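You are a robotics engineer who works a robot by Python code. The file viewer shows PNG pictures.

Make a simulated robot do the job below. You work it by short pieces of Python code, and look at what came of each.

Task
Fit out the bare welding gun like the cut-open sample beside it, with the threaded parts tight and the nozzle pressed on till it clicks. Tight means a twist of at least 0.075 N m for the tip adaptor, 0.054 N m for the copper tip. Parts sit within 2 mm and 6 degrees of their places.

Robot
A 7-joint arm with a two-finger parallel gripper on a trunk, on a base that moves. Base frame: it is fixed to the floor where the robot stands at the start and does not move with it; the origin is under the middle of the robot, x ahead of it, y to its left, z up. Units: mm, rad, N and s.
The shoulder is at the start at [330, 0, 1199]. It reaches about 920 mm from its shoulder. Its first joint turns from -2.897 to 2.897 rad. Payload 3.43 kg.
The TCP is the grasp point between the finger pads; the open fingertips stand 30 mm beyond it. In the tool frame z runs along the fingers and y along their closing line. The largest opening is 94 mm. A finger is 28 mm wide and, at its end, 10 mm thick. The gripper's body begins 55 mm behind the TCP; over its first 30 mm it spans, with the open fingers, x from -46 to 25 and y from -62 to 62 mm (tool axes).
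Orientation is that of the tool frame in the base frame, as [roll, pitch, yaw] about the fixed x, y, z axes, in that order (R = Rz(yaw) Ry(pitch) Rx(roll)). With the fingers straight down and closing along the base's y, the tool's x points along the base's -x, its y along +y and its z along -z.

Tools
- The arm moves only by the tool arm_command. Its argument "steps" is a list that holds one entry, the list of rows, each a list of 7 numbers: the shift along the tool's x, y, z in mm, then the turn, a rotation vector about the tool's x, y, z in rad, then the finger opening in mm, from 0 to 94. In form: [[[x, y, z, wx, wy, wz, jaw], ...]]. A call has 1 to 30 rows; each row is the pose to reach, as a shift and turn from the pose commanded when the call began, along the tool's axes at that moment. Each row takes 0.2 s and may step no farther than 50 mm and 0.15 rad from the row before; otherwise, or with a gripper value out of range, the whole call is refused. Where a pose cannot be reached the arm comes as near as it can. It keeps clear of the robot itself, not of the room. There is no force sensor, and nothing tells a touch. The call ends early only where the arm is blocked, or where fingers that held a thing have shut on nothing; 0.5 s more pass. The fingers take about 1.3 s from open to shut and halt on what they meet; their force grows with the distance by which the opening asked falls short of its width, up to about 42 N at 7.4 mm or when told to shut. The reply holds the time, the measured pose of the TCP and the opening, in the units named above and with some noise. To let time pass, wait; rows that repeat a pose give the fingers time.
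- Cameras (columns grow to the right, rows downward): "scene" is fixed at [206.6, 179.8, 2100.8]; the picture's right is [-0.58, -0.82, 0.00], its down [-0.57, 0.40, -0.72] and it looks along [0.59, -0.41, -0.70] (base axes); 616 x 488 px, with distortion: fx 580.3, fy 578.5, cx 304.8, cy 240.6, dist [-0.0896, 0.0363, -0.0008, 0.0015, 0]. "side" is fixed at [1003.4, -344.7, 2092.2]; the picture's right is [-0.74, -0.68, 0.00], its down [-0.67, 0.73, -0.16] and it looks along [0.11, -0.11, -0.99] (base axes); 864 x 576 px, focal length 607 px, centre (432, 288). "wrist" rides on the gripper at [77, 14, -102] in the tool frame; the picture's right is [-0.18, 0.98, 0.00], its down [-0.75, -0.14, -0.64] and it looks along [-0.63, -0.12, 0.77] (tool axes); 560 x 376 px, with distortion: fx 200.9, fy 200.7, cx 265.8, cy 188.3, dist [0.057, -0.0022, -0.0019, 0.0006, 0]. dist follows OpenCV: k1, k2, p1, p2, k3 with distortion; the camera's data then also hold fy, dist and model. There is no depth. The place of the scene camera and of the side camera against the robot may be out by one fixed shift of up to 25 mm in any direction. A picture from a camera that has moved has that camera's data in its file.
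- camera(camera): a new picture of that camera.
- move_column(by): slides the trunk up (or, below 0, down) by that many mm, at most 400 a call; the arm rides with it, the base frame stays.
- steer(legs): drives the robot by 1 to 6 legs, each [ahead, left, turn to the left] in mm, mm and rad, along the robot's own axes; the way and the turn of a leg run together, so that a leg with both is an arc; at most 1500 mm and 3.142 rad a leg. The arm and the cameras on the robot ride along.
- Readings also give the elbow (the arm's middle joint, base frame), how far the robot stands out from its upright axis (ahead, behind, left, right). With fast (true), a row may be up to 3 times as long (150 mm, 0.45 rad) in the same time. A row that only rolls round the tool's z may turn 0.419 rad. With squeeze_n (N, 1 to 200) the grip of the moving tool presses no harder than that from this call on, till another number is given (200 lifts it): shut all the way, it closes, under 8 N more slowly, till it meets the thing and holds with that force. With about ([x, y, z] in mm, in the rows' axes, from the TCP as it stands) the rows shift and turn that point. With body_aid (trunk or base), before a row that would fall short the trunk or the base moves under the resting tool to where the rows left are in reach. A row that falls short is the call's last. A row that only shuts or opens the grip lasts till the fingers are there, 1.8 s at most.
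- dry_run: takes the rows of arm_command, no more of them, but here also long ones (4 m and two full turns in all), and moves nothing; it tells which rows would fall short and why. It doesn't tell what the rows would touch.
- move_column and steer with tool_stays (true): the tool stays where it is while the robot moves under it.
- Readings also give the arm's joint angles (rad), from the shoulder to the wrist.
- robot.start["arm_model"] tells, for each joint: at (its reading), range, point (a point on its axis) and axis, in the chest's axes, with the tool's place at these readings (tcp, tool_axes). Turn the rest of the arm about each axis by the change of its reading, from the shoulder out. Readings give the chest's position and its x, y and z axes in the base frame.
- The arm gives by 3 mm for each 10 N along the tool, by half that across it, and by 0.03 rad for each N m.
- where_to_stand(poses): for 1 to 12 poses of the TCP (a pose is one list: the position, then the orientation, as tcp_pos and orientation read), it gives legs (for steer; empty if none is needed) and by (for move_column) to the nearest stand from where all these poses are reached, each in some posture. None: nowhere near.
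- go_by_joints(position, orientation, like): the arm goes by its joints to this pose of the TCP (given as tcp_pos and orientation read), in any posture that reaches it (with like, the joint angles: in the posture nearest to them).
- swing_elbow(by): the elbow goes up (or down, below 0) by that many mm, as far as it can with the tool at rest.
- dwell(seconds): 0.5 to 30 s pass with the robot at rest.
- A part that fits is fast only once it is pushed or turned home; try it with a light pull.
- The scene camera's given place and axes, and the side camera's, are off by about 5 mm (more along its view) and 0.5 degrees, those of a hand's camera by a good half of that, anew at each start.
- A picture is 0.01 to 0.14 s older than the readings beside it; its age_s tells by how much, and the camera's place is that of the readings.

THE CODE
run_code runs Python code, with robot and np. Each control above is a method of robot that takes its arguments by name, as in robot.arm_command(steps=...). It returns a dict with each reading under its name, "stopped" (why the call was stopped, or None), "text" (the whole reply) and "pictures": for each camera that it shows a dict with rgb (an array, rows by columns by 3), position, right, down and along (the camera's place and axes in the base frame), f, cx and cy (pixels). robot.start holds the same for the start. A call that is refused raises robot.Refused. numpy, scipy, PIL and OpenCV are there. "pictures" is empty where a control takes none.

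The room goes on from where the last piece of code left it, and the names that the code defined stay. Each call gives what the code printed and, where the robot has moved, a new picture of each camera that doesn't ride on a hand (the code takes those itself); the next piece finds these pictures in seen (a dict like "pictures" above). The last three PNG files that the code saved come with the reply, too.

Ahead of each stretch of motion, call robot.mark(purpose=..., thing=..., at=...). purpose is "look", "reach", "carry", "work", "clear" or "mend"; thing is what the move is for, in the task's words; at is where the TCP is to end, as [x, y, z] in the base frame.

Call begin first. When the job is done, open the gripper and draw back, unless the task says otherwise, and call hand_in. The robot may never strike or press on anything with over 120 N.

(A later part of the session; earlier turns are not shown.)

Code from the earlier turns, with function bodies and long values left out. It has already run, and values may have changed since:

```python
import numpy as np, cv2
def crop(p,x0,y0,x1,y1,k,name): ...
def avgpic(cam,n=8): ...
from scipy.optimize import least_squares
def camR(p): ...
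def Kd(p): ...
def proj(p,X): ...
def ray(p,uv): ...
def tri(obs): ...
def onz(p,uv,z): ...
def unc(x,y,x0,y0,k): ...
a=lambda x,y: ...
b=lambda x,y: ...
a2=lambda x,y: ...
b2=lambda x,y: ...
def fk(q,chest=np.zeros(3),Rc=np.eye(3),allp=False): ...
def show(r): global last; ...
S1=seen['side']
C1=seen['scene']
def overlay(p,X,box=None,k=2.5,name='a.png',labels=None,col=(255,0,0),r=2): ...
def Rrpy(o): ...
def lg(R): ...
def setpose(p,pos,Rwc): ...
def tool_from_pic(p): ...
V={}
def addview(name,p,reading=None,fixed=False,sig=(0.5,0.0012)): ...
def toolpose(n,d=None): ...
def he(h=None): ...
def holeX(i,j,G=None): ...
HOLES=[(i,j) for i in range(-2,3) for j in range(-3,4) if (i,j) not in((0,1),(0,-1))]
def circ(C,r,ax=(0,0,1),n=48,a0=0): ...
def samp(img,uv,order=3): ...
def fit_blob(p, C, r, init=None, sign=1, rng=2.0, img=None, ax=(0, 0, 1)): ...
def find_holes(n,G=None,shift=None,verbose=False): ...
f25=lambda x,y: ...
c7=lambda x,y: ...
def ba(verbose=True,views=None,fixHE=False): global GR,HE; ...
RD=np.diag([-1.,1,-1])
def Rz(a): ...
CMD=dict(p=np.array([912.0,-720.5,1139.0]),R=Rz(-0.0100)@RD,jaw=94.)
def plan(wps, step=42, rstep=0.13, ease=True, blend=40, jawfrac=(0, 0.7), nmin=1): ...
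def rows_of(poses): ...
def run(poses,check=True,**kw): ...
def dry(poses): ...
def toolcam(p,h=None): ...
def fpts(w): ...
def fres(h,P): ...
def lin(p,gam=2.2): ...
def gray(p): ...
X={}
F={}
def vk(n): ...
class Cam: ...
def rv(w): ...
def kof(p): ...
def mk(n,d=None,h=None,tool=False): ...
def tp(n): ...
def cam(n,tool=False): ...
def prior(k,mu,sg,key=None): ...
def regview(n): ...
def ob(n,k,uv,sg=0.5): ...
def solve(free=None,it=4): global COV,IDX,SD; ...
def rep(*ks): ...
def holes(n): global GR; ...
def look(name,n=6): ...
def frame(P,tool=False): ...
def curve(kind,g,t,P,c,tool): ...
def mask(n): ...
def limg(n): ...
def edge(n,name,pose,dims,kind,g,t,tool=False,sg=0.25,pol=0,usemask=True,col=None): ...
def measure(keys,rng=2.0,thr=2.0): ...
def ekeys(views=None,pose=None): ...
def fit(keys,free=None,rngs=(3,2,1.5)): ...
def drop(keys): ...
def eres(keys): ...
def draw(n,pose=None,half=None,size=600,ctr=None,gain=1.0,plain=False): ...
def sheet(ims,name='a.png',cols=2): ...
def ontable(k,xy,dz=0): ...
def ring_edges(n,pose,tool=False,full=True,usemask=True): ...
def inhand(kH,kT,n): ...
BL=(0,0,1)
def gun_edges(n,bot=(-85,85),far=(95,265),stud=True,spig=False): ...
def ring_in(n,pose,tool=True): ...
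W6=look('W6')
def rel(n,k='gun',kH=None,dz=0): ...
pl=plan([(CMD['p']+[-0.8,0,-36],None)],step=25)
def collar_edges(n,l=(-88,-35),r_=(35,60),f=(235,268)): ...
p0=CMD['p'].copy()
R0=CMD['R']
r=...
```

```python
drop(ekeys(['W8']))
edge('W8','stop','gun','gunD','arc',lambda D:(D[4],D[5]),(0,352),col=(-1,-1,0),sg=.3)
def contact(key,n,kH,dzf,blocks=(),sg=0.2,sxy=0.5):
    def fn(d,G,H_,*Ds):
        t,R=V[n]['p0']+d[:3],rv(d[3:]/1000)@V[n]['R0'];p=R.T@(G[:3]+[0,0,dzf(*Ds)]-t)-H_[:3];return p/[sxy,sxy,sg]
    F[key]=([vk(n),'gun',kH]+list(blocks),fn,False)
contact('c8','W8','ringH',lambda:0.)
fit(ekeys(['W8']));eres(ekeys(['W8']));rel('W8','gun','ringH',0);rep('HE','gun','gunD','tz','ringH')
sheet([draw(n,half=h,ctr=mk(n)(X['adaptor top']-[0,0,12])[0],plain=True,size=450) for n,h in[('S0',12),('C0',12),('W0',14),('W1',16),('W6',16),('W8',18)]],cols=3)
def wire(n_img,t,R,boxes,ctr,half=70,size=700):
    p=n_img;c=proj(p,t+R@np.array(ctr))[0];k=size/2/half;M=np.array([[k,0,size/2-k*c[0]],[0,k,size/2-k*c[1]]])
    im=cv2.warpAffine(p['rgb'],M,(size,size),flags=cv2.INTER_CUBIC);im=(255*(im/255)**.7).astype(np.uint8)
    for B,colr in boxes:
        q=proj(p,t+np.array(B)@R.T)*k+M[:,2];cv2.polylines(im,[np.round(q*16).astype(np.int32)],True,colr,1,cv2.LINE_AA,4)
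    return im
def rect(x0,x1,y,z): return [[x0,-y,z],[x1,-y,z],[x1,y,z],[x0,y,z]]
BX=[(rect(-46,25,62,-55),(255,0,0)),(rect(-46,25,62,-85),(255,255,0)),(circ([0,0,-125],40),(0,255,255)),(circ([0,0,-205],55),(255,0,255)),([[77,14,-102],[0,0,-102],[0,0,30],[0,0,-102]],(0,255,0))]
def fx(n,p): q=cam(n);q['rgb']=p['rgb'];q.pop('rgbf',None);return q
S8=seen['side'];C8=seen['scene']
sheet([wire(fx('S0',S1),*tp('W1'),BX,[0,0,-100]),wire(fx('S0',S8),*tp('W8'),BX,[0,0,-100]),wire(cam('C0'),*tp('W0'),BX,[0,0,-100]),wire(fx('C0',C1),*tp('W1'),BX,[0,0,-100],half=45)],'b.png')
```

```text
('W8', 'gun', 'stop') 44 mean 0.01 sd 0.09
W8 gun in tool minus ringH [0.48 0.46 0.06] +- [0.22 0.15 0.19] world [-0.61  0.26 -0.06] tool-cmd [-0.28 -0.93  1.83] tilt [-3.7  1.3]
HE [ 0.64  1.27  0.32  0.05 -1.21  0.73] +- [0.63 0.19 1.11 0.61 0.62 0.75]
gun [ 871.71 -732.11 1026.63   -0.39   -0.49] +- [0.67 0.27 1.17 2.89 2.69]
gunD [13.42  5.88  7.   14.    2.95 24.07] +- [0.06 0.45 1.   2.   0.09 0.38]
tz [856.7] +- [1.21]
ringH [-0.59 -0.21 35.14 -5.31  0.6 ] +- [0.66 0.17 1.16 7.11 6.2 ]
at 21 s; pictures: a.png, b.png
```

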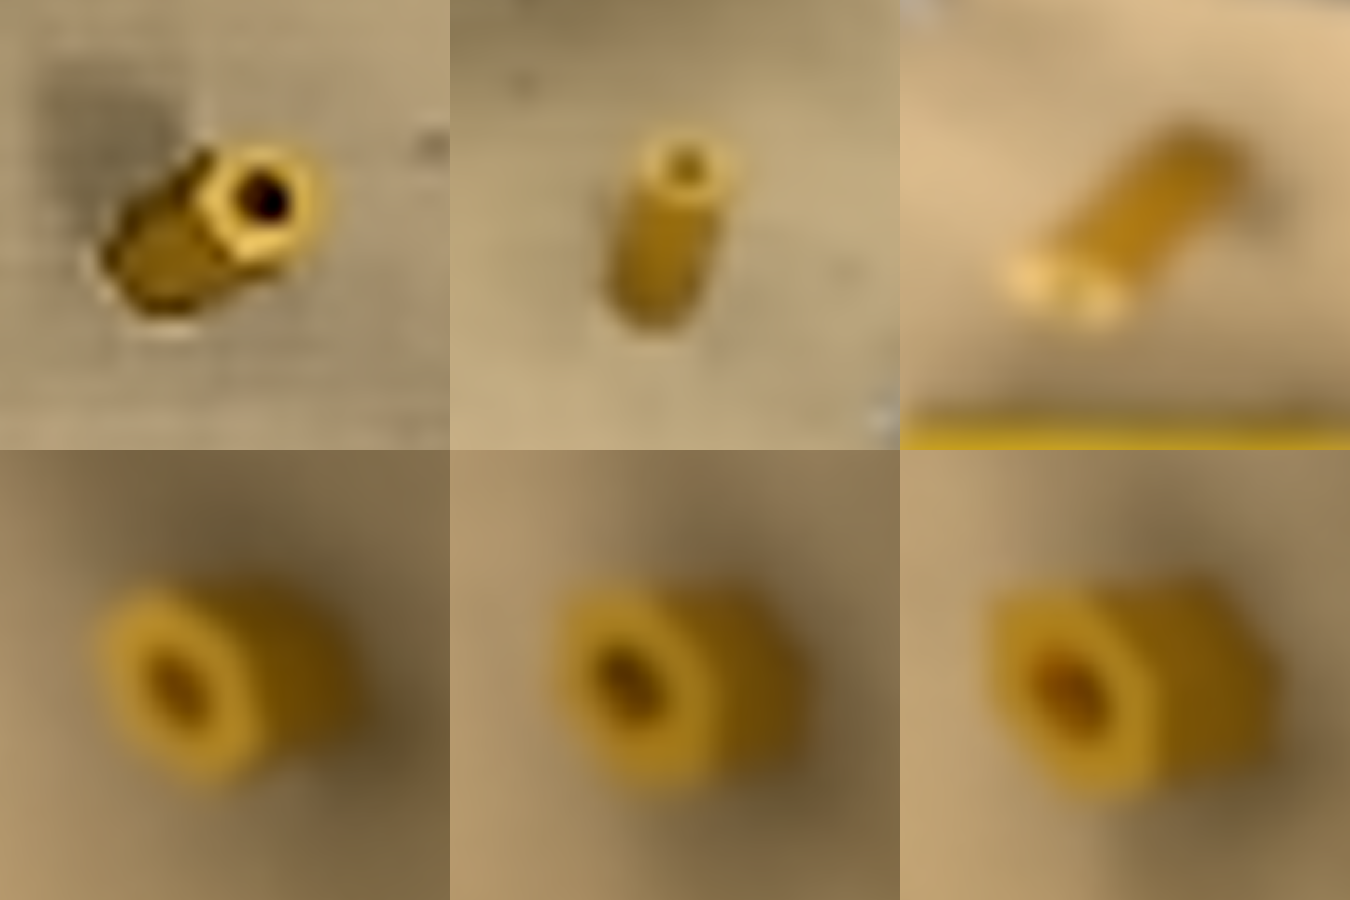

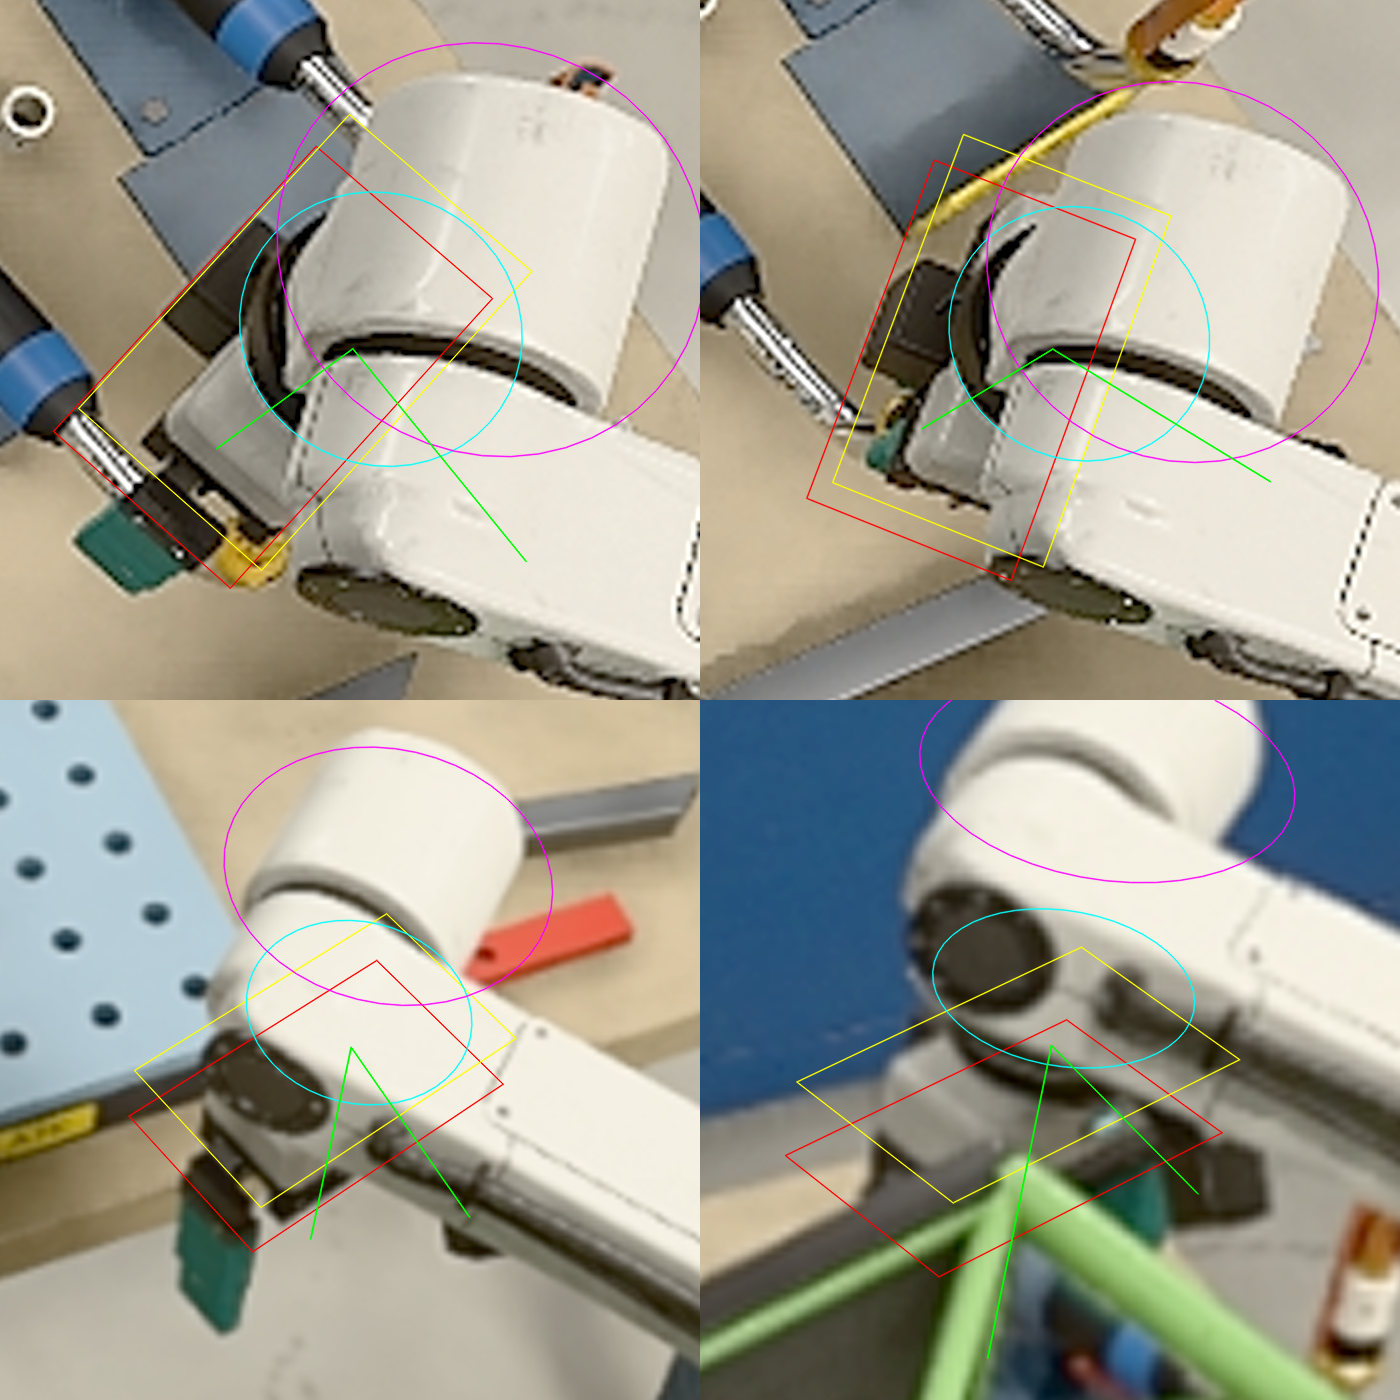

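```python
def rectify(n,C,half=14,res=0.0625,tool=False):
    g=np.arange(-half,half,res);xx,yy=np.meshgrid(g,-g);P=np.stack([xx+C[0],yy+C[1],0*xx+C[2]],-1)
    uv=mk(n,tool=tool)(P.reshape(-1,3)).reshape(len(g),len(g),2);return np.clip(samp(V[n]['pic']['rgbf'],uv),0,255).astype(np.uint8)
def hexang(n,C,r0=5,r1=9,tool=False,ch=None):
    th=np.radians(np.arange(0,360,5));rr=np.arange(r0,r1,.05);P=np.stack([C[0]+np.outer(np.cos(th),rr),C[1]+np.outer(np.sin(th),rr),C[2]+0*np.outer(th,rr)],-1)
    pr=samp(limg(n),mk(n,tool=tool)(P.reshape(-1,3)).reshape(len(th),len(rr),2));d=np.linalg.norm(np.gradient(pr,axis=1),axis=2);e=rr[d.argmax(1)];ok=(e>r0+.1)&(e<r1-.1);best=None
    for a0 in(0,20,40):
        def f(x):
            px=e*np.cos(th)-x[0];py=e*np.sin(th)-x[1];an=np.radians(x[2]+60*np.arange(6));return ((np.outer(px,np.cos(an))+np.outer(py,np.sin(an))).max(1)-x[3])[ok]
        so=least_squares(f,[0,0,a0,6.5],loss='cauchy',f_scale=.2)
        if best is None or so.cost<best.cost: best=so
    x=best.x;x[2]%=60;return x.round(2),round(best.cost,2)
for n in['S0','W1','W6','W7','W8']: print(n,'flat normal azimuth',hexang(n,X['adaptor top']))
sheet([rectify(n,X['adaptor top']) for n in['S0','C0','W1','W6','W7','W8']],cols=3)
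# sample
X['smp']=np.array([896.5,-903.5,1026.6,0,0]);F['smp']=(['smp','gun'],lambda S,G:np.array([(S[2]-G[2])/.1,S[3]/2,S[4]/2]),False)
X['smpD']=np.array([10.6,14.1,38,7.5,41,75,2.5,77,9.]);prior('smpD',X['smpD'],[.2,.3,4,1,4,4,1,4,2])
for n in['W1','W6','W7','W8']:
    edge(n,'ringbot','smp','smpD','arc',lambda D:(D[0],0),(-20,70),pol=1,sg=.4);edge(n,'ringtop','smp','smpD','arc',lambda D:(D[0],D[1]),(-20,70),pol=-1,sg=.4)
    edge(n,'difftop','smp','smpD','arc',lambda D:(D[0],D[2]),(-20,40),pol=-1,sg=.4);edge(n,'sil','smp','smpD','L',lambda D:(D[0],0,D[0],D[2]),(.45,.95),pol=-1,sg=.4)
    edge(n,'cbot','smp','gunD','arc',lambda D:(D[0],-D[1]),(-85,-55),col=BL,sg=.4);edge(n,'cbot2','smp','gunD','arc',lambda D:(D[0],-D[1]),(50,85),col=BL,sg=.4)
for n in['W1','S0']:
    edge(n,'tiptop','smp','smpD','arc',lambda D:(D[6],D[5]),(100,260),col=(-1,0,0),sg=.4)
edge('W1','noztop','smp','smpD','arc',lambda D:(D[8],D[7]),(165,265),col=(0,1,1),sg=.4)
fit(ekeys(pose='smp'),free=['smp','smpD'],rngs=(5,4,3,2));rep('smp','smpD');eres(ekeys(pose='smp'))
sheet([draw(n,'smp',size=650) for n in['W1','W6','W7','W8']],'b.png')
```

```text
S0 flat normal azimuth (array([ 0.55,  0.31, 12.32,  5.96]), np.float64(1.28))
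W1 flat normal azimuth (array([ 0.36,  0.11, 19.49,  6.51]), np.float64(1.02))
W6 flat normal azimuth (array([ 0.3 ,  0.43, 13.82,  6.5 ]), np.float64(0.84))
W7 flat normal azimuth (array([ 0.58,  0.47, 13.97,  6.57]), np.float64(0.58))
W8 flat normal azimuth (array([ 0.63,  0.11, 18.7 ,  6.49]), np.float64(0.64))
smp [ 897.25 -904.87 1026.66    1.22   -0.5 ] +- [0.1  0.14 0.09 1.72 1.92]
smpD [10.65 15.45 38.18  7.5  41.   75.36  2.76 77.75 10.13] +- [0.09 0.12 0.15 1.   4.   0.5  0.44 0.36 0.42]
   ('W1', 'smp', 'ringbot') 11 mean -0.18 sd 0.14
   ('W1', 'smp', 'ringtop') 11 mean 0.17 sd 0.17
   ('W1', 'smp', 'difftop') 7 mean -0.05 sd 0.08
   ('W1', 'smp', 'sil') 12 mean 0.10 sd 0.12
   ('W1', 'smp', 'cbot') 4 mean 0.03 sd 0.05
   ('W1', 'smp', 'cbot2') 4 mean -0.06 sd 0.07
   ('W6', 'smp', 'ringbot') 11 mean -0.38 sd 0.24
   ('W6', 'smp', 'ringtop') 11 mean 0.12 sd 0.09
   ('W6', 'smp', 'difftop') 7 mean 0.06 sd 0.07
   ('W6', 'smp', 'sil') 12 mean 0.28 sd 0.50
   ('W6', 'smp', 'cbot') 4 mean 0.17 sd 0.04
   ('W6', 'smp', 'cbot2') 4 mean -0.04 sd 0.10
   ('W7', 'smp', 'ringbot') 11 mean -0.50 sd 0.18
   ('W7', 'smp', 'ringtop') 11 mean -0.00 sd 0.19
   ('W7', 'smp', 'difftop') 2 mean -0.04 sd 0.03
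   ('W7', 'smp', 'cbot') 4 mean -0.17 sd 0.05
   ('W7', 'smp', 'cbot2') 4 mean 0.07 sd 0.07
   ('W8', 'smp', 'ringbot') 11 mean 0.01 sd 0.37
   ('W8', 'smp', 'ringtop') 4 mean 0.67 sd 0.03
   ('W8', 'smp', 'cbot') 4 mean 0.20 sd 0.05
   ('W8', 'smp', 'cbot2') 4 mean 0.17 sd 0.09
   ('W1', 'smp', 'tiptop') 20 mean -0.00 sd 0.10
   ('S0', 'smp', 'tiptop') 20 mean 0.25 sd 0.83
   ('W1', 'smp', 'noztop') 12 mean -0.01 sd 0.17
at 21 s; pictures: a.png, b.png
```

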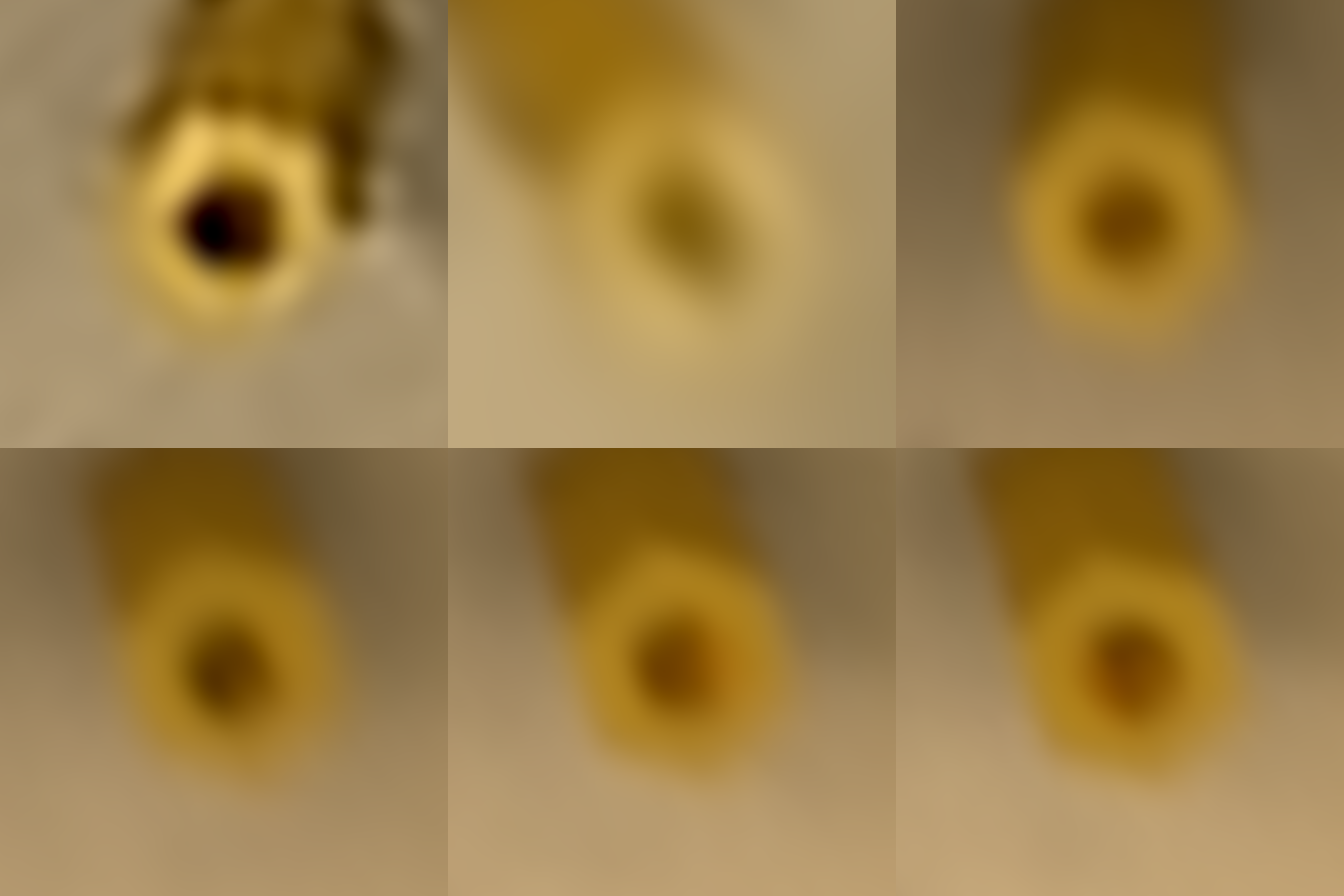

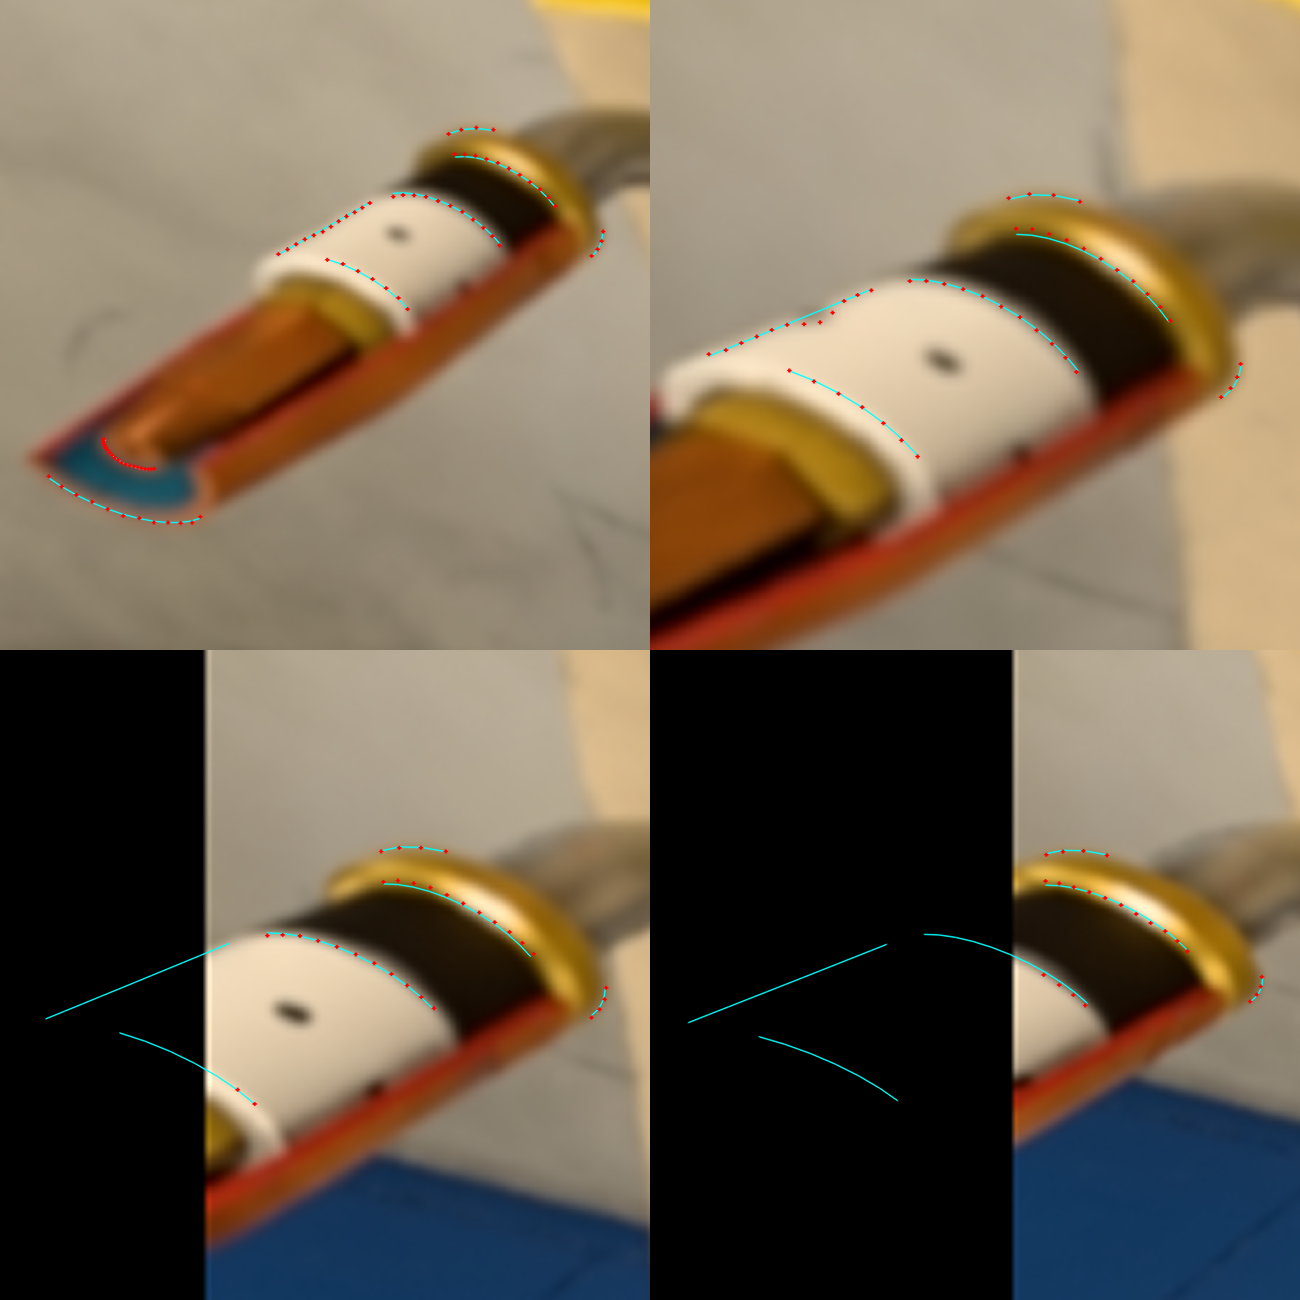

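```python
drop([k for k in ekeys(pose='smp') if k[2] in('ringbot',) or (k[0]=='W8' and k[2]=='ringtop')])
Rad=Rz(np.radians(-15))@RD
j0=CMD['jaw'];CMD['jaw']=34.
pl=[(CMD['p'].copy(),CMD['R'],34.)]+plan([([872,-731.5,1108],None),([824,-842,1092],Rad),([831.5,-860.3,975],None),([831.5,-860.3,935],None)],step=35,blend=35)
CMD['jaw']=j0
print(np.array([p[0] for p in pl]).round(0));d=dry(pl)
if 'every row' in d['text']:
    robot.mark(purpose='clear',thing='black insulator ring',at=[872,-732,1062])
    run(pl[:1])
    robot.mark(purpose='reach',thing='tip adaptor',at=[831.5,-861,899])
    run(pl[1:]);W9=look('W9');print(holes('W9'))
    overlay(cam('W9'),[X[k] for k in('b1','b2','b3','b4','diff top','plate c2','adaptor top','tip top','sign bl')]);sheet([draw('W9',half=30,ctr=(266,145),plain=True),wire(fx('S0',robot.camera(camera='side')['pictures']['side']),*tp('W9'),BX,[0,0,-100],size=600)],'b.png')
```

```text
[[ 872. -732. 1060.]
 [ 872. -732. 1071.]
 [ 872. -732. 1093.]
 [ 866. -745. 1106.]
 [ 856. -767. 1103.]
 [ 847. -790. 1100.]
 [ 837. -813. 1096.]
 [ 829. -833. 1089.]
 [ 826. -845. 1068.]
 [ 828. -851. 1035.]
 [ 830. -856. 1002.]
 [ 831. -860.  969.]
 [ 832. -860.  946.]
 [ 832. -860.  935.]]
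dry: every row is in reach
t 21.9 stop None tcp [871.4, -733.2, 1059.4] [3.14, -0.003, -2.79] w 34.0 q [1.99, 1.649, -1.388, 2.356, 1.758, -1.646, 0.021] elb [532.7, -757.4, 1238.0] chest [650.0, -407.3, 1199.7]
   n 1 reading-cmd [-0.7 -1.7 -0.6] [0.465 3.365 1.59 ] trunk [-394.0, 216.0]
t 24.9 stop None tcp [830.8, -860.7, 934.5] [3.141, 0.002, 2.88] w 34.0 q [2.061, 1.499, -1.686, 2.032, 1.456, -1.497, 0.23] elb [505.7, -750.8, 1167.6] chest [650.0, -407.2, 1199.3]
   n 13 reading-cmd [-0.7 -0.4 -0.5] [ 0.055 -2.085  0.207] trunk [-394.0, 216.0]
W9 pic-reading [-0.136  1.274 -0.639] [ 2.72  -1.279 -0.858]
0
at 25 s; pictures: scene, side, a.png, b.png
```

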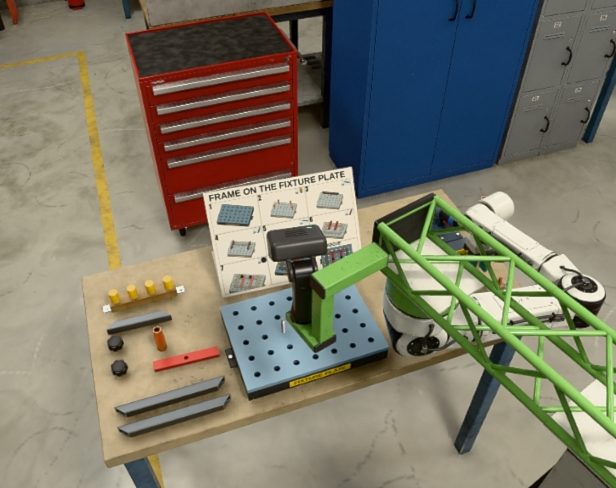

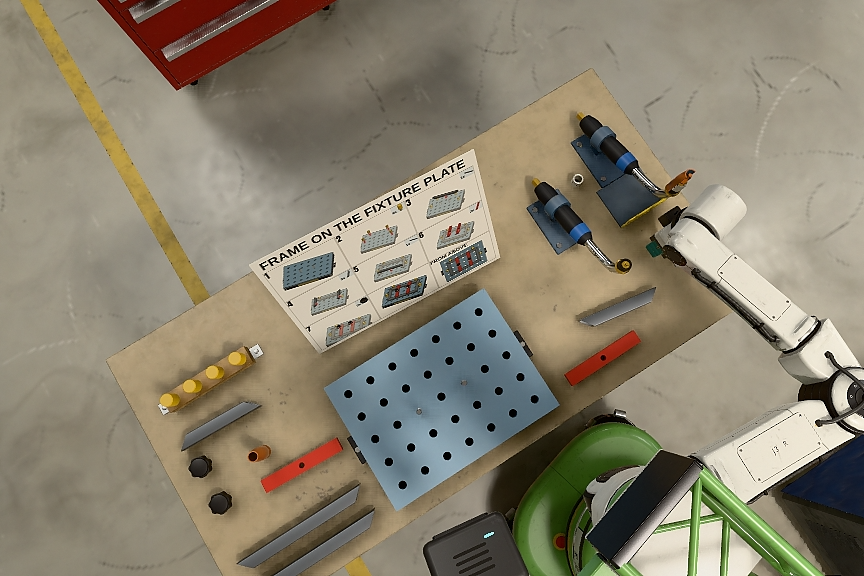

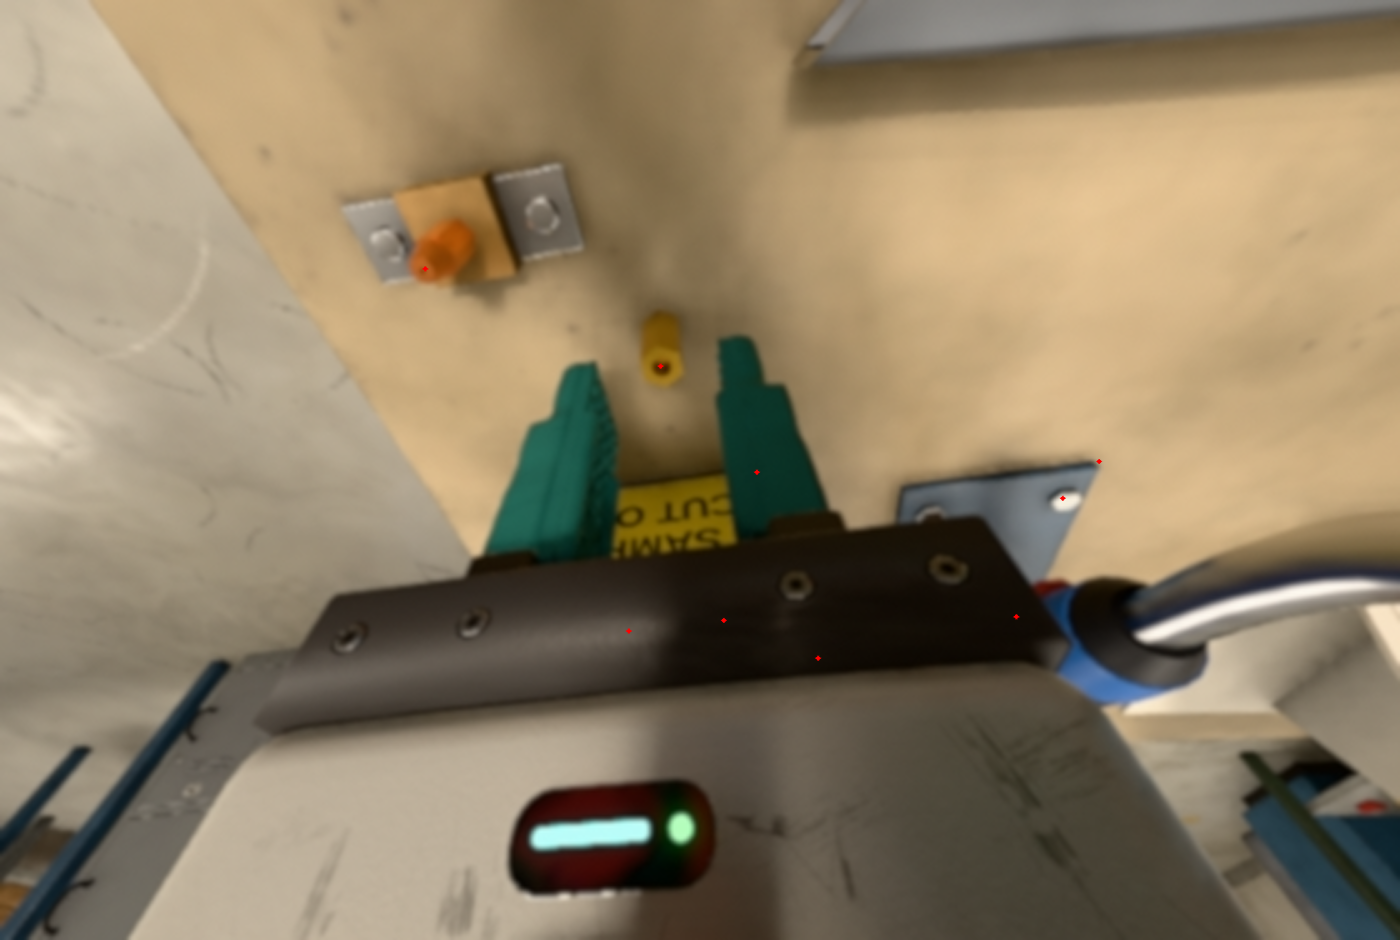

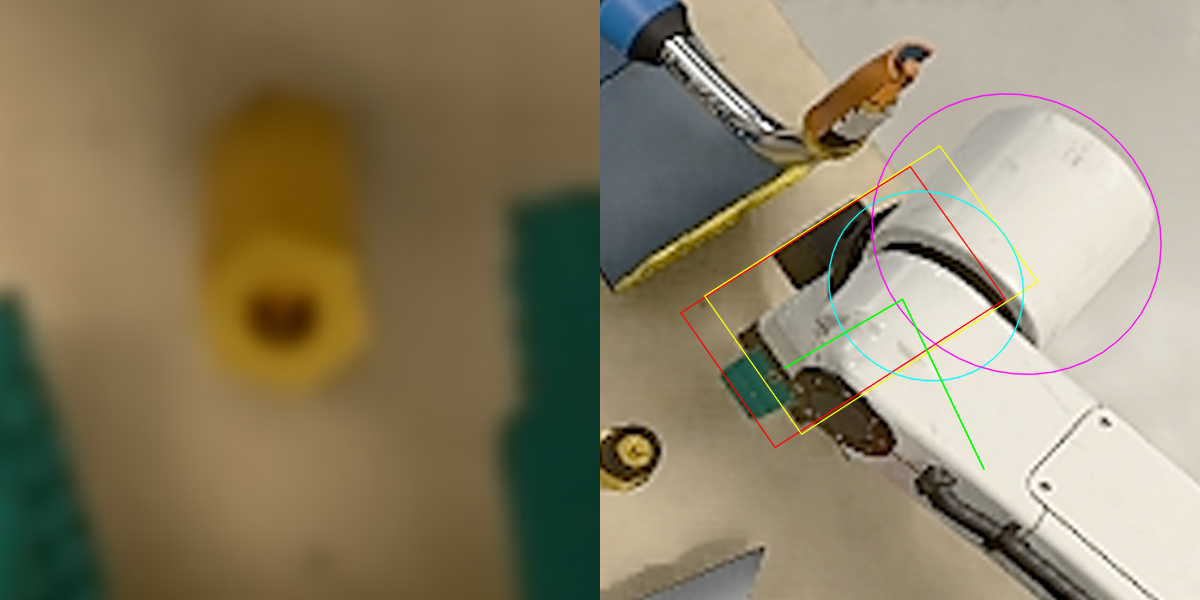

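```python
_curve=curve
def curve(kind,g,t,P,c,tool):
    if isinstance(kind,tuple):   # ('hex',i,j): edge from corner i at (r0,z0) to corner j at (r1,z1); r = half across flats
        o,a,e1,e2=frame(P,tool);r0,z0,r1,z1=g;a0,a1=np.radians(P[5]+30+60*kind[1]),np.radians(P[5]+30+60*kind[2])
        A=o+z0*a+r0*1.1547*(np.cos(a0)*e1+np.sin(a0)*e2);B=o+z1*a+r1*1.1547*(np.cos(a1)*e1+np.sin(a1)*e2);return A+np.outer(t,B-A)
    return _curve(kind,g,t,P,c,tool)
def hex_edges(n,pose,dims,gr,gz0,gz1,tool=False,top=True,bot=True,side=True,near=True,col=BL,sg=.3,sidet=(.1,.9),topcol=None):
    c=mk(n,tool=tool);P=X[pose];o,a,e1,e2=frame(P,tool);v=c.pos-o
    vis=[v@(np.cos(np.radians(P[5]+60*(i+1)))*e1+np.sin(np.radians(P[5]+60*(i+1)))*e2)>gr(X[dims]) for i in range(6)] # face between corners i,i+1
    for i in range(6):
        if top and (near or not vis[i]): edge(n,'ht%d'%i,pose,dims,('hex',i,i+1),lambda D:(gr(D),gz1(D),gr(D),gz1(D)),(.2,.8),tool=tool,col=(-1,-1,0) if vis[i] else (topcol or col),sg=sg*(1.5 if vis[i] else 1))
        if bot and vis[i]: edge(n,'hb%d'%i,pose,dims,('hex',i,i+1),lambda D:(gr(D),gz0(D),gr(D),gz0(D)),(.2,.8),tool=tool,col=col,sg=sg*1.3)
        if side and vis[i]!=vis[i-1]: edge(n,'hs%d'%i,pose,dims,('hex',i,i),lambda D:(gr(D),gz0(D),gr(D),gz1(D)),sidet,tool=tool,col=col,sg=sg)
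ontable('adT',[831.5,-861]);X['adT']=np.r_[X['adT'],16.];X['adD']=np.array([6.5,29,3.]);prior('adD',X['adD'],[.5,4,.5])
for n in['S0','C0','W1','W6','W7','W8','W9']:
    if n!='C0': hex_edges(n,'adT','adD',lambda D:D[0],lambda D:0,lambda D:D[1])
    edge(n,'hole','adT','adD','arc',lambda D:(D[2],D[1]),(0,352),col=(1,1,0),sg=.35)
ob('W9','plate c2',f25(1099,463));ob('W9','b1',f25(1066,501),.8)
_measure=measure
def measure(keys,rng=2.0,thr=0.7): _measure(keys,rng,thr)
fit(ekeys(pose='adT'));rep('HE','adT','adD','tz','v:W9');eres(ekeys(['W9']));rel('W9','adT')
sheet([draw(n,'adT',size=450) for n in['S0','W1','W6','W7','W8','W9']],cols=3)
sheet([draw('W9',half=30,ctr=(178,98),plain=True,size=700)],'b.png',1)
```

```text
HE [ 0.81  1.29  0.04  0.06 -1.18  0.74] +- [0.54 0.18 0.98 0.6  0.61 0.72]
adT [ 831.14 -860.75  857.35   -0.02    0.01   14.57] +- [0.61 0.32 1.11 0.99 0.99 1.3 ]
adD [ 6.81 30.67  2.97] +- [0.05 0.43 0.08]
tz [857.35] +- [1.1]
v:W9 [ 0.11  0.21 -0.21 -0.01  0.04  0.21] +- [0.33 0.34 0.44 1.18 1.18 1.13]
   ('W9', 'adT', 'ht0') 12 mean 0.48 sd 0.13
   ('W9', 'adT', 'hb0') 12 mean -0.23 sd 0.35
   ('W9', 'adT', 'hs0') 12 mean -0.21 sd 0.40
   ('W9', 'adT', 'ht1') 12 mean -0.01 sd 0.08
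   ('W9', 'adT', 'hb1') 12 mean -0.04 sd 0.16
   ('W9', 'adT', 'ht2') 12 mean 0.23 sd 0.35
   ('W9', 'adT', 'hb2') 12 mean -0.20 sd 0.14
   ('W9', 'adT', 'ht3') 12 mean 0.26 sd 0.08
   ('W9', 'adT', 'hs3') 12 mean -0.25 sd 0.22
   ('W9', 'adT', 'ht4') 12 mean 0.10 sd 0.35
   ('W9', 'adT', 'ht5') 12 mean -0.81 sd 0.18
   ('W9', 'adT', 'hole') 44 mean 0.10 sd 0.34
W9 adT in tool minus None [-0.36 -0.95 76.61] +- [0.63 0.19 1.15] world [  0.31  -0.9  -76.61] tool-cmd [-0.66  0.45 -1.03] tilt [2.7 1.4]
at 25 s; pictures: a.png, b.png
```

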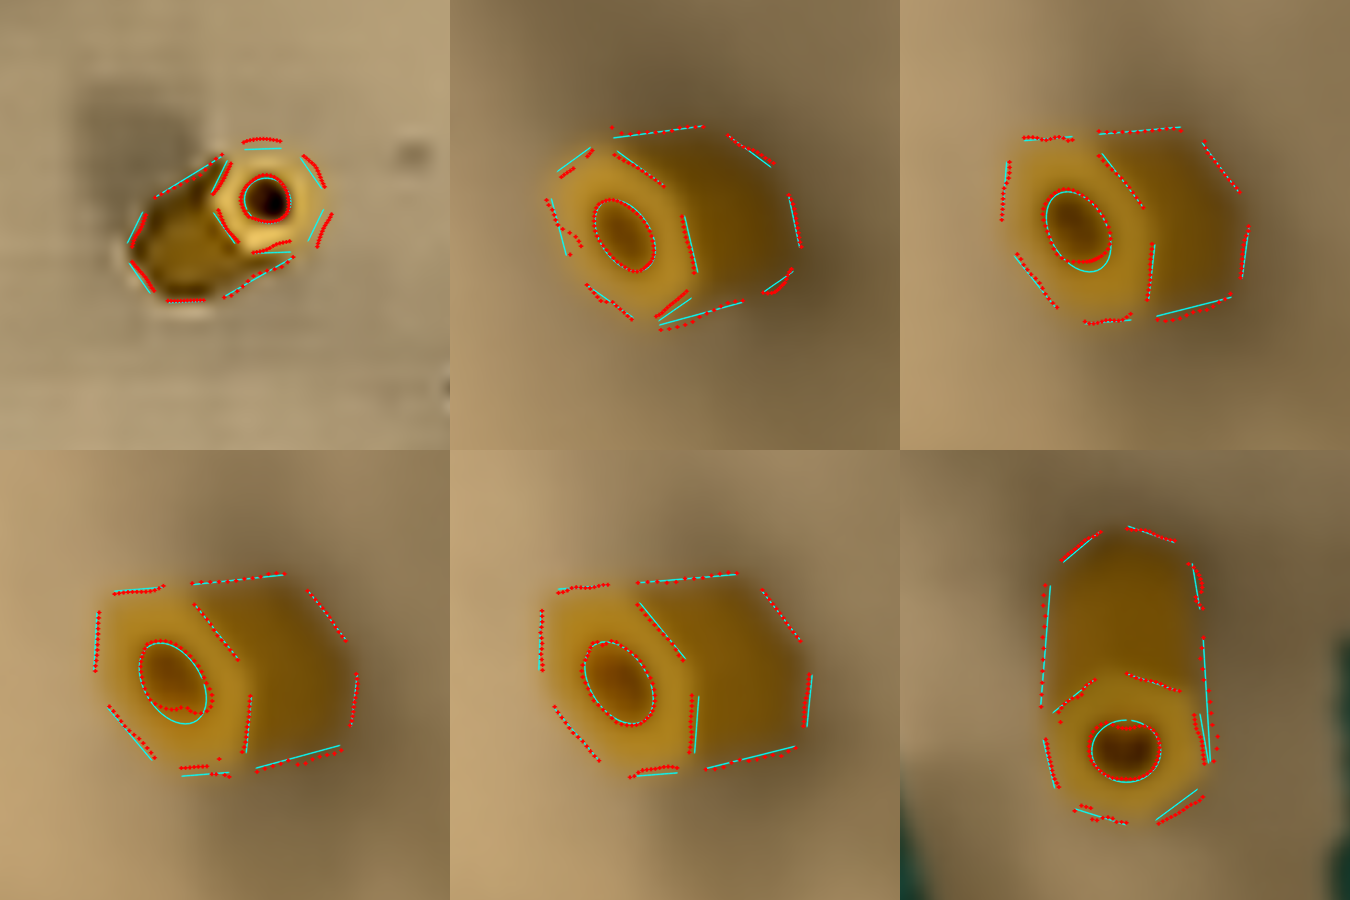

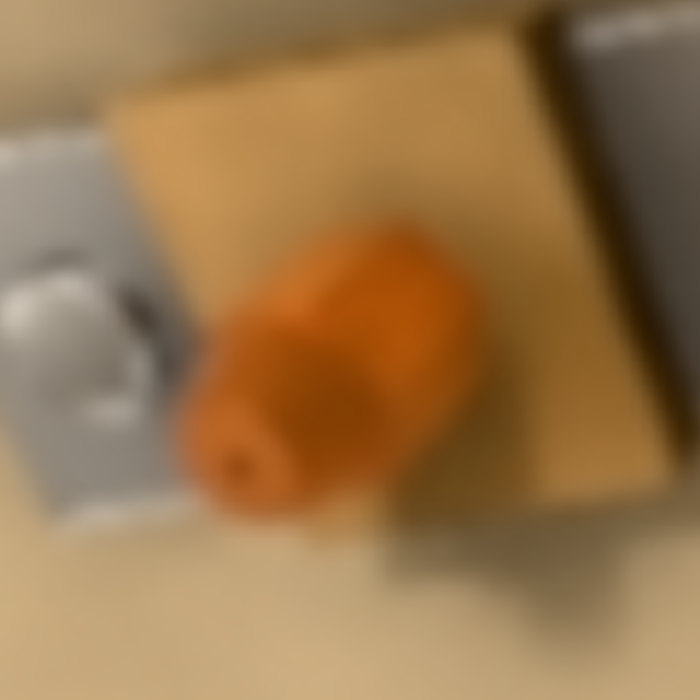

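```python
pg=CMD['p']+np.array([0.3,-0.9,-34.5])
pl=plan([(pg,None)],step=25)+[(pg,CMD['R'],0.)]
r=run(pl,squeeze_n=20); W10=look('W10')
t4,R4=tp('W10');X['adH']=np.r_[R4.T@(X['adT'][:3]-t4),0,0,30];print(X['adH']);inhand('adH','adT','W10');F['adHang']=(['adH'],lambda P:(P[5:]-30)/1.,False)
def ad_edges(n,pose='adH',tool=True,**kw):
    hex_edges(n,pose,'adD',lambda D:D[0],lambda D:0,lambda D:D[1],tool=tool,**kw);edge(n,'hole',pose,'adD','arc',lambda D:(D[2],D[1]),(0,352),col=(1,1,0),sg=.35,tool=tool)
ad_edges('W10');fit(ekeys(['W10']));rep('adH','adD','v:W10');eres(ekeys(['W10']));rel('W10','adT','adH')
sheet([draw('W10',half=35,ctr=(266,160)),draw('W10',half=35,ctr=(266,160),plain=True,gain=1.3)])
```

```text
t 28.2 stop None tcp [831.1, -862.8, 902.2] [-3.141, 0.002, 2.88] w 13.0 q [2.054, 1.447, -1.74, 2.002, 1.386, -1.468, 0.218] elb [507.5, -746.3, 1146.0] chest [650.0, -407.2, 1199.3]
   n 5 reading-cmd [-0.7 -1.6  1.7] [-1.09  -1.779  0.206] trunk [-394.0, 216.0]
W10 pic-reading [-0.315  1.41  -1.636] [ 2.614 -1.043  1.431]
[ 0.247  1.318 44.028  0.     0.    30.   ]
adH [ 0.47 -0.05 44.01 -3.32  2.44 30.07] +- [0.67 0.22 1.17 8.39 6.67 0.99]
adD [ 6.81 30.66  3.  ] +- [0.05 0.39 0.08]
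v:W10 [ 0.06 -0.02  0.01 -0.01 -0.03 -0.  ] +- [0.44 0.5  0.47 1.2  1.2  1.2 ]
   ('W10', 'adH', 'hs0') 2 mean -1.09 sd 0.02
   ('W10', 'adH', 'ht1') 8 mean 0.16 sd 0.81
   ('W10', 'adH', 'hb4') 3 mean -0.05 sd 0.09
   ('W10', 'adH', 'ht5') 8 mean 0.18 sd 0.06
   ('W10', 'adH', 'hb5') 12 mean 0.03 sd 0.18
   ('W10', 'adH', 'hole') 29 mean -0.13 sd 0.25
W10 adT in tool minus adH [-0.12  1.37 -0.  ] +- [0.5  0.63 0.29] world [0.47 1.29 0.01] tool-cmd [-0.8  -0.91  0.89] tilt [2.3 0.2]
at 28 s; pictures: scene, side, a.png
```

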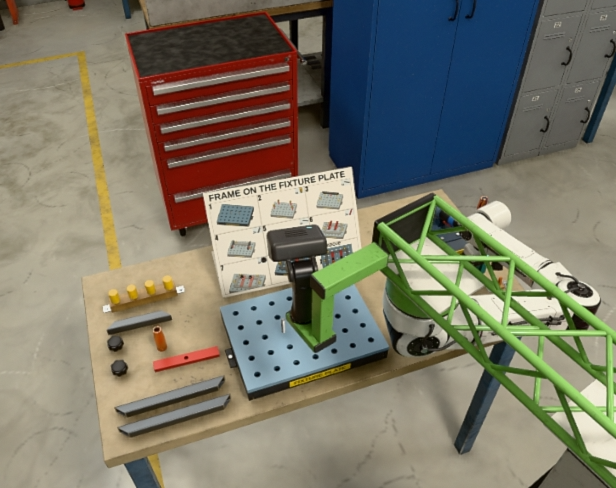

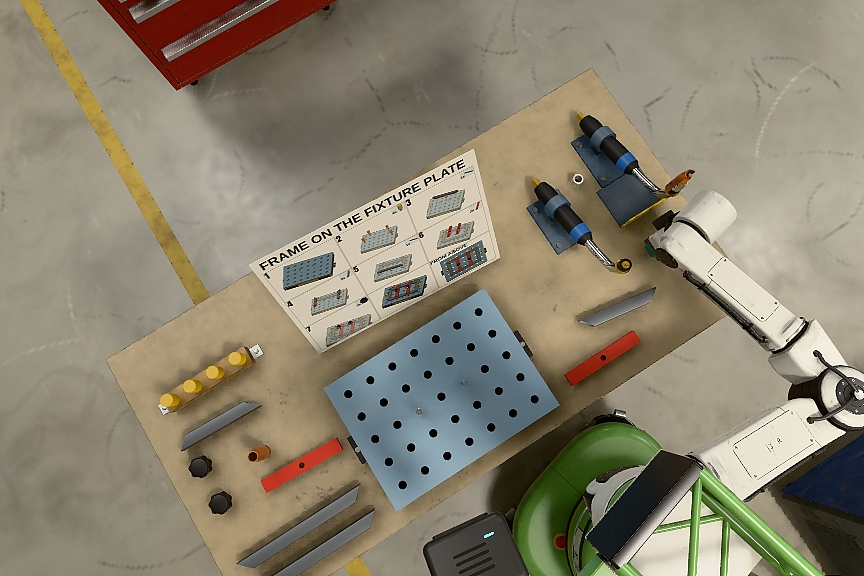

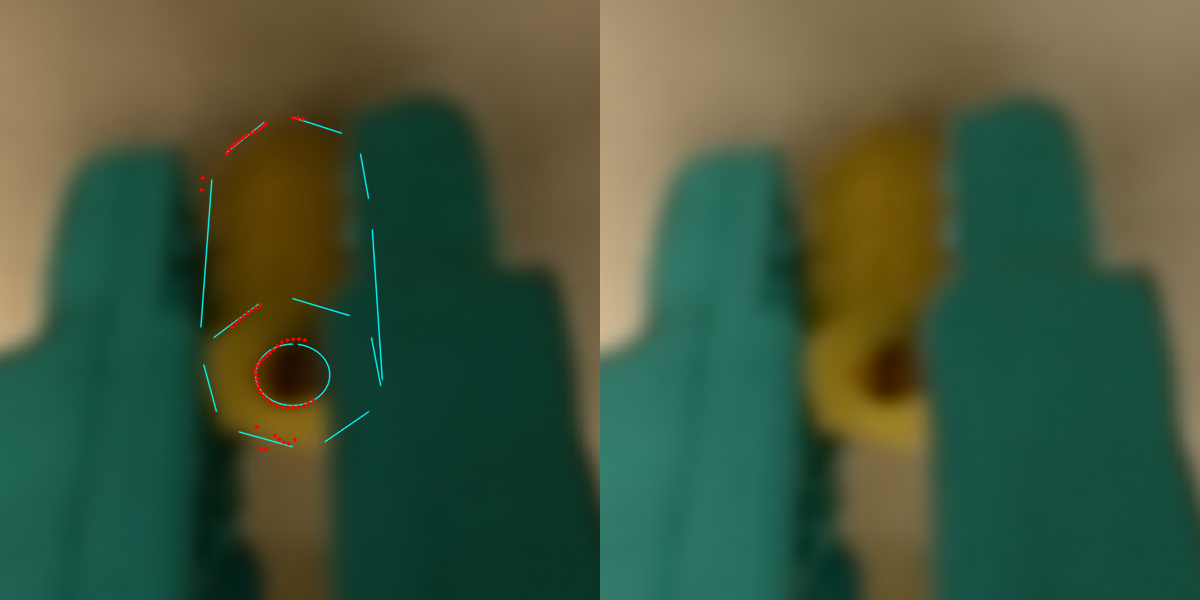

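```python
def RY(y): return Rz(y)@RD
p0=CMD['p'].copy();y0=np.radians(-15);y1=3.2
G=np.array([872.2,-731.5])
pl=[(p0+[0,0,12],RY(y0),0.),(p0+[-1,1,40],RY(y0),0.),(p0+[-3,3,78],RY(y0),0.),(p0+[-5,6,116],RY(y0),0.)]
v=np.ones(25);v[[0,-1]]=.4;v[[1,-2]]=.8;U=np.cumsum(v)/v.sum()
Bz=np.array([p0+[-5,6,116],[820,-845,1150],[850,-790,1135],[G[0],G[1],1119]])
for k,u in enumerate(U):
    t=1-(1-(k+1)/25)**2.2
    pl.append(((1-t)**3*Bz[0]+3*t*(1-t)**2*Bz[1]+3*t*t*(1-t)*Bz[2]+t**3*Bz[3],RY(y0+u*(y1-y0)),0.))
print(np.array([p[0] for p in pl]).round(0)[:16].tolist(),np.diff(U).max()*(y1-y0))
def rows_of(poses):
    out=[];prev=np.zeros(3)
    for p,R,j in poses:
        w=lg(CMD['R'].T@R);a_=np.linalg.norm(w)
        if a_>1e-6:
            c=[w*(1+2*np.pi*k/a_) for k in(-1,0,1)];w=min(c,key=lambda u:np.linalg.norm(u-prev))
        prev=w;out.append([float(x) for x in np.r_[CMD['R'].T@(p-CMD['p']),w,j]])
    return out
d=dry(pl)
if 'every row' in d['text']:
    robot.mark(purpose='carry',thing='tip adaptor',at=[872,-732,1095])
    run(pl);YAW=y1;W11=look('W11');print(holes('W11'))
    overlay(cam('W11'),[X['gun'][:3]+[0,0,24],X['tip top']]+[holeX(*h) for h in HOLES if h[0]<1]);sheet([draw('W11',half=30,ctr=(266,125),plain=True),draw('W11',half=35,ctr=(266,160),plain=True,gain=1.3)],'b.png')
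```

```text
[[832.0, -861.0, 912.0], [831.0, -860.0, 940.0], [829.0, -858.0, 978.0], [827.0, -855.0, 1016.0], [826.0, -852.0, 1048.0], [826.0, -846.0, 1072.0], [828.0, -840.0, 1090.0], [830.0, -833.0, 1104.0], [833.0, -826.0, 1113.0], [836.0, -818.0, 1120.0], [839.0, -809.0, 1125.0], [843.0, -801.0, 1127.0], [846.0, -794.0, 1129.0], [850.0, -786.0, 1129.0], [853.0, -779.0, 1129.0], [856.0, -772.0, 1128.0]] 0.14794014477774167
dry: every row is in reach
t 34.4 stop None tcp [872.4, -732.5, 1119.3] [3.141, 0.002, 0.062] w 13.0 q [1.963, 1.672, -1.208, 2.3, 1.894, -1.77, -2.826] elb [535.8, -758.2, 1248.9] chest [650.5, -406.9, 1198.1]
   n 29 reading-cmd [ 0.2 -1.   0.3] [-0.712  1.961  3.593] trunk [-394.0, 216.0]
W11 pic-reading [ 0.32  -1.203  1.561] [-0.709 -1.191 -0.767]
9
at 34 s; pictures: scene, side, a.png, b.png
```

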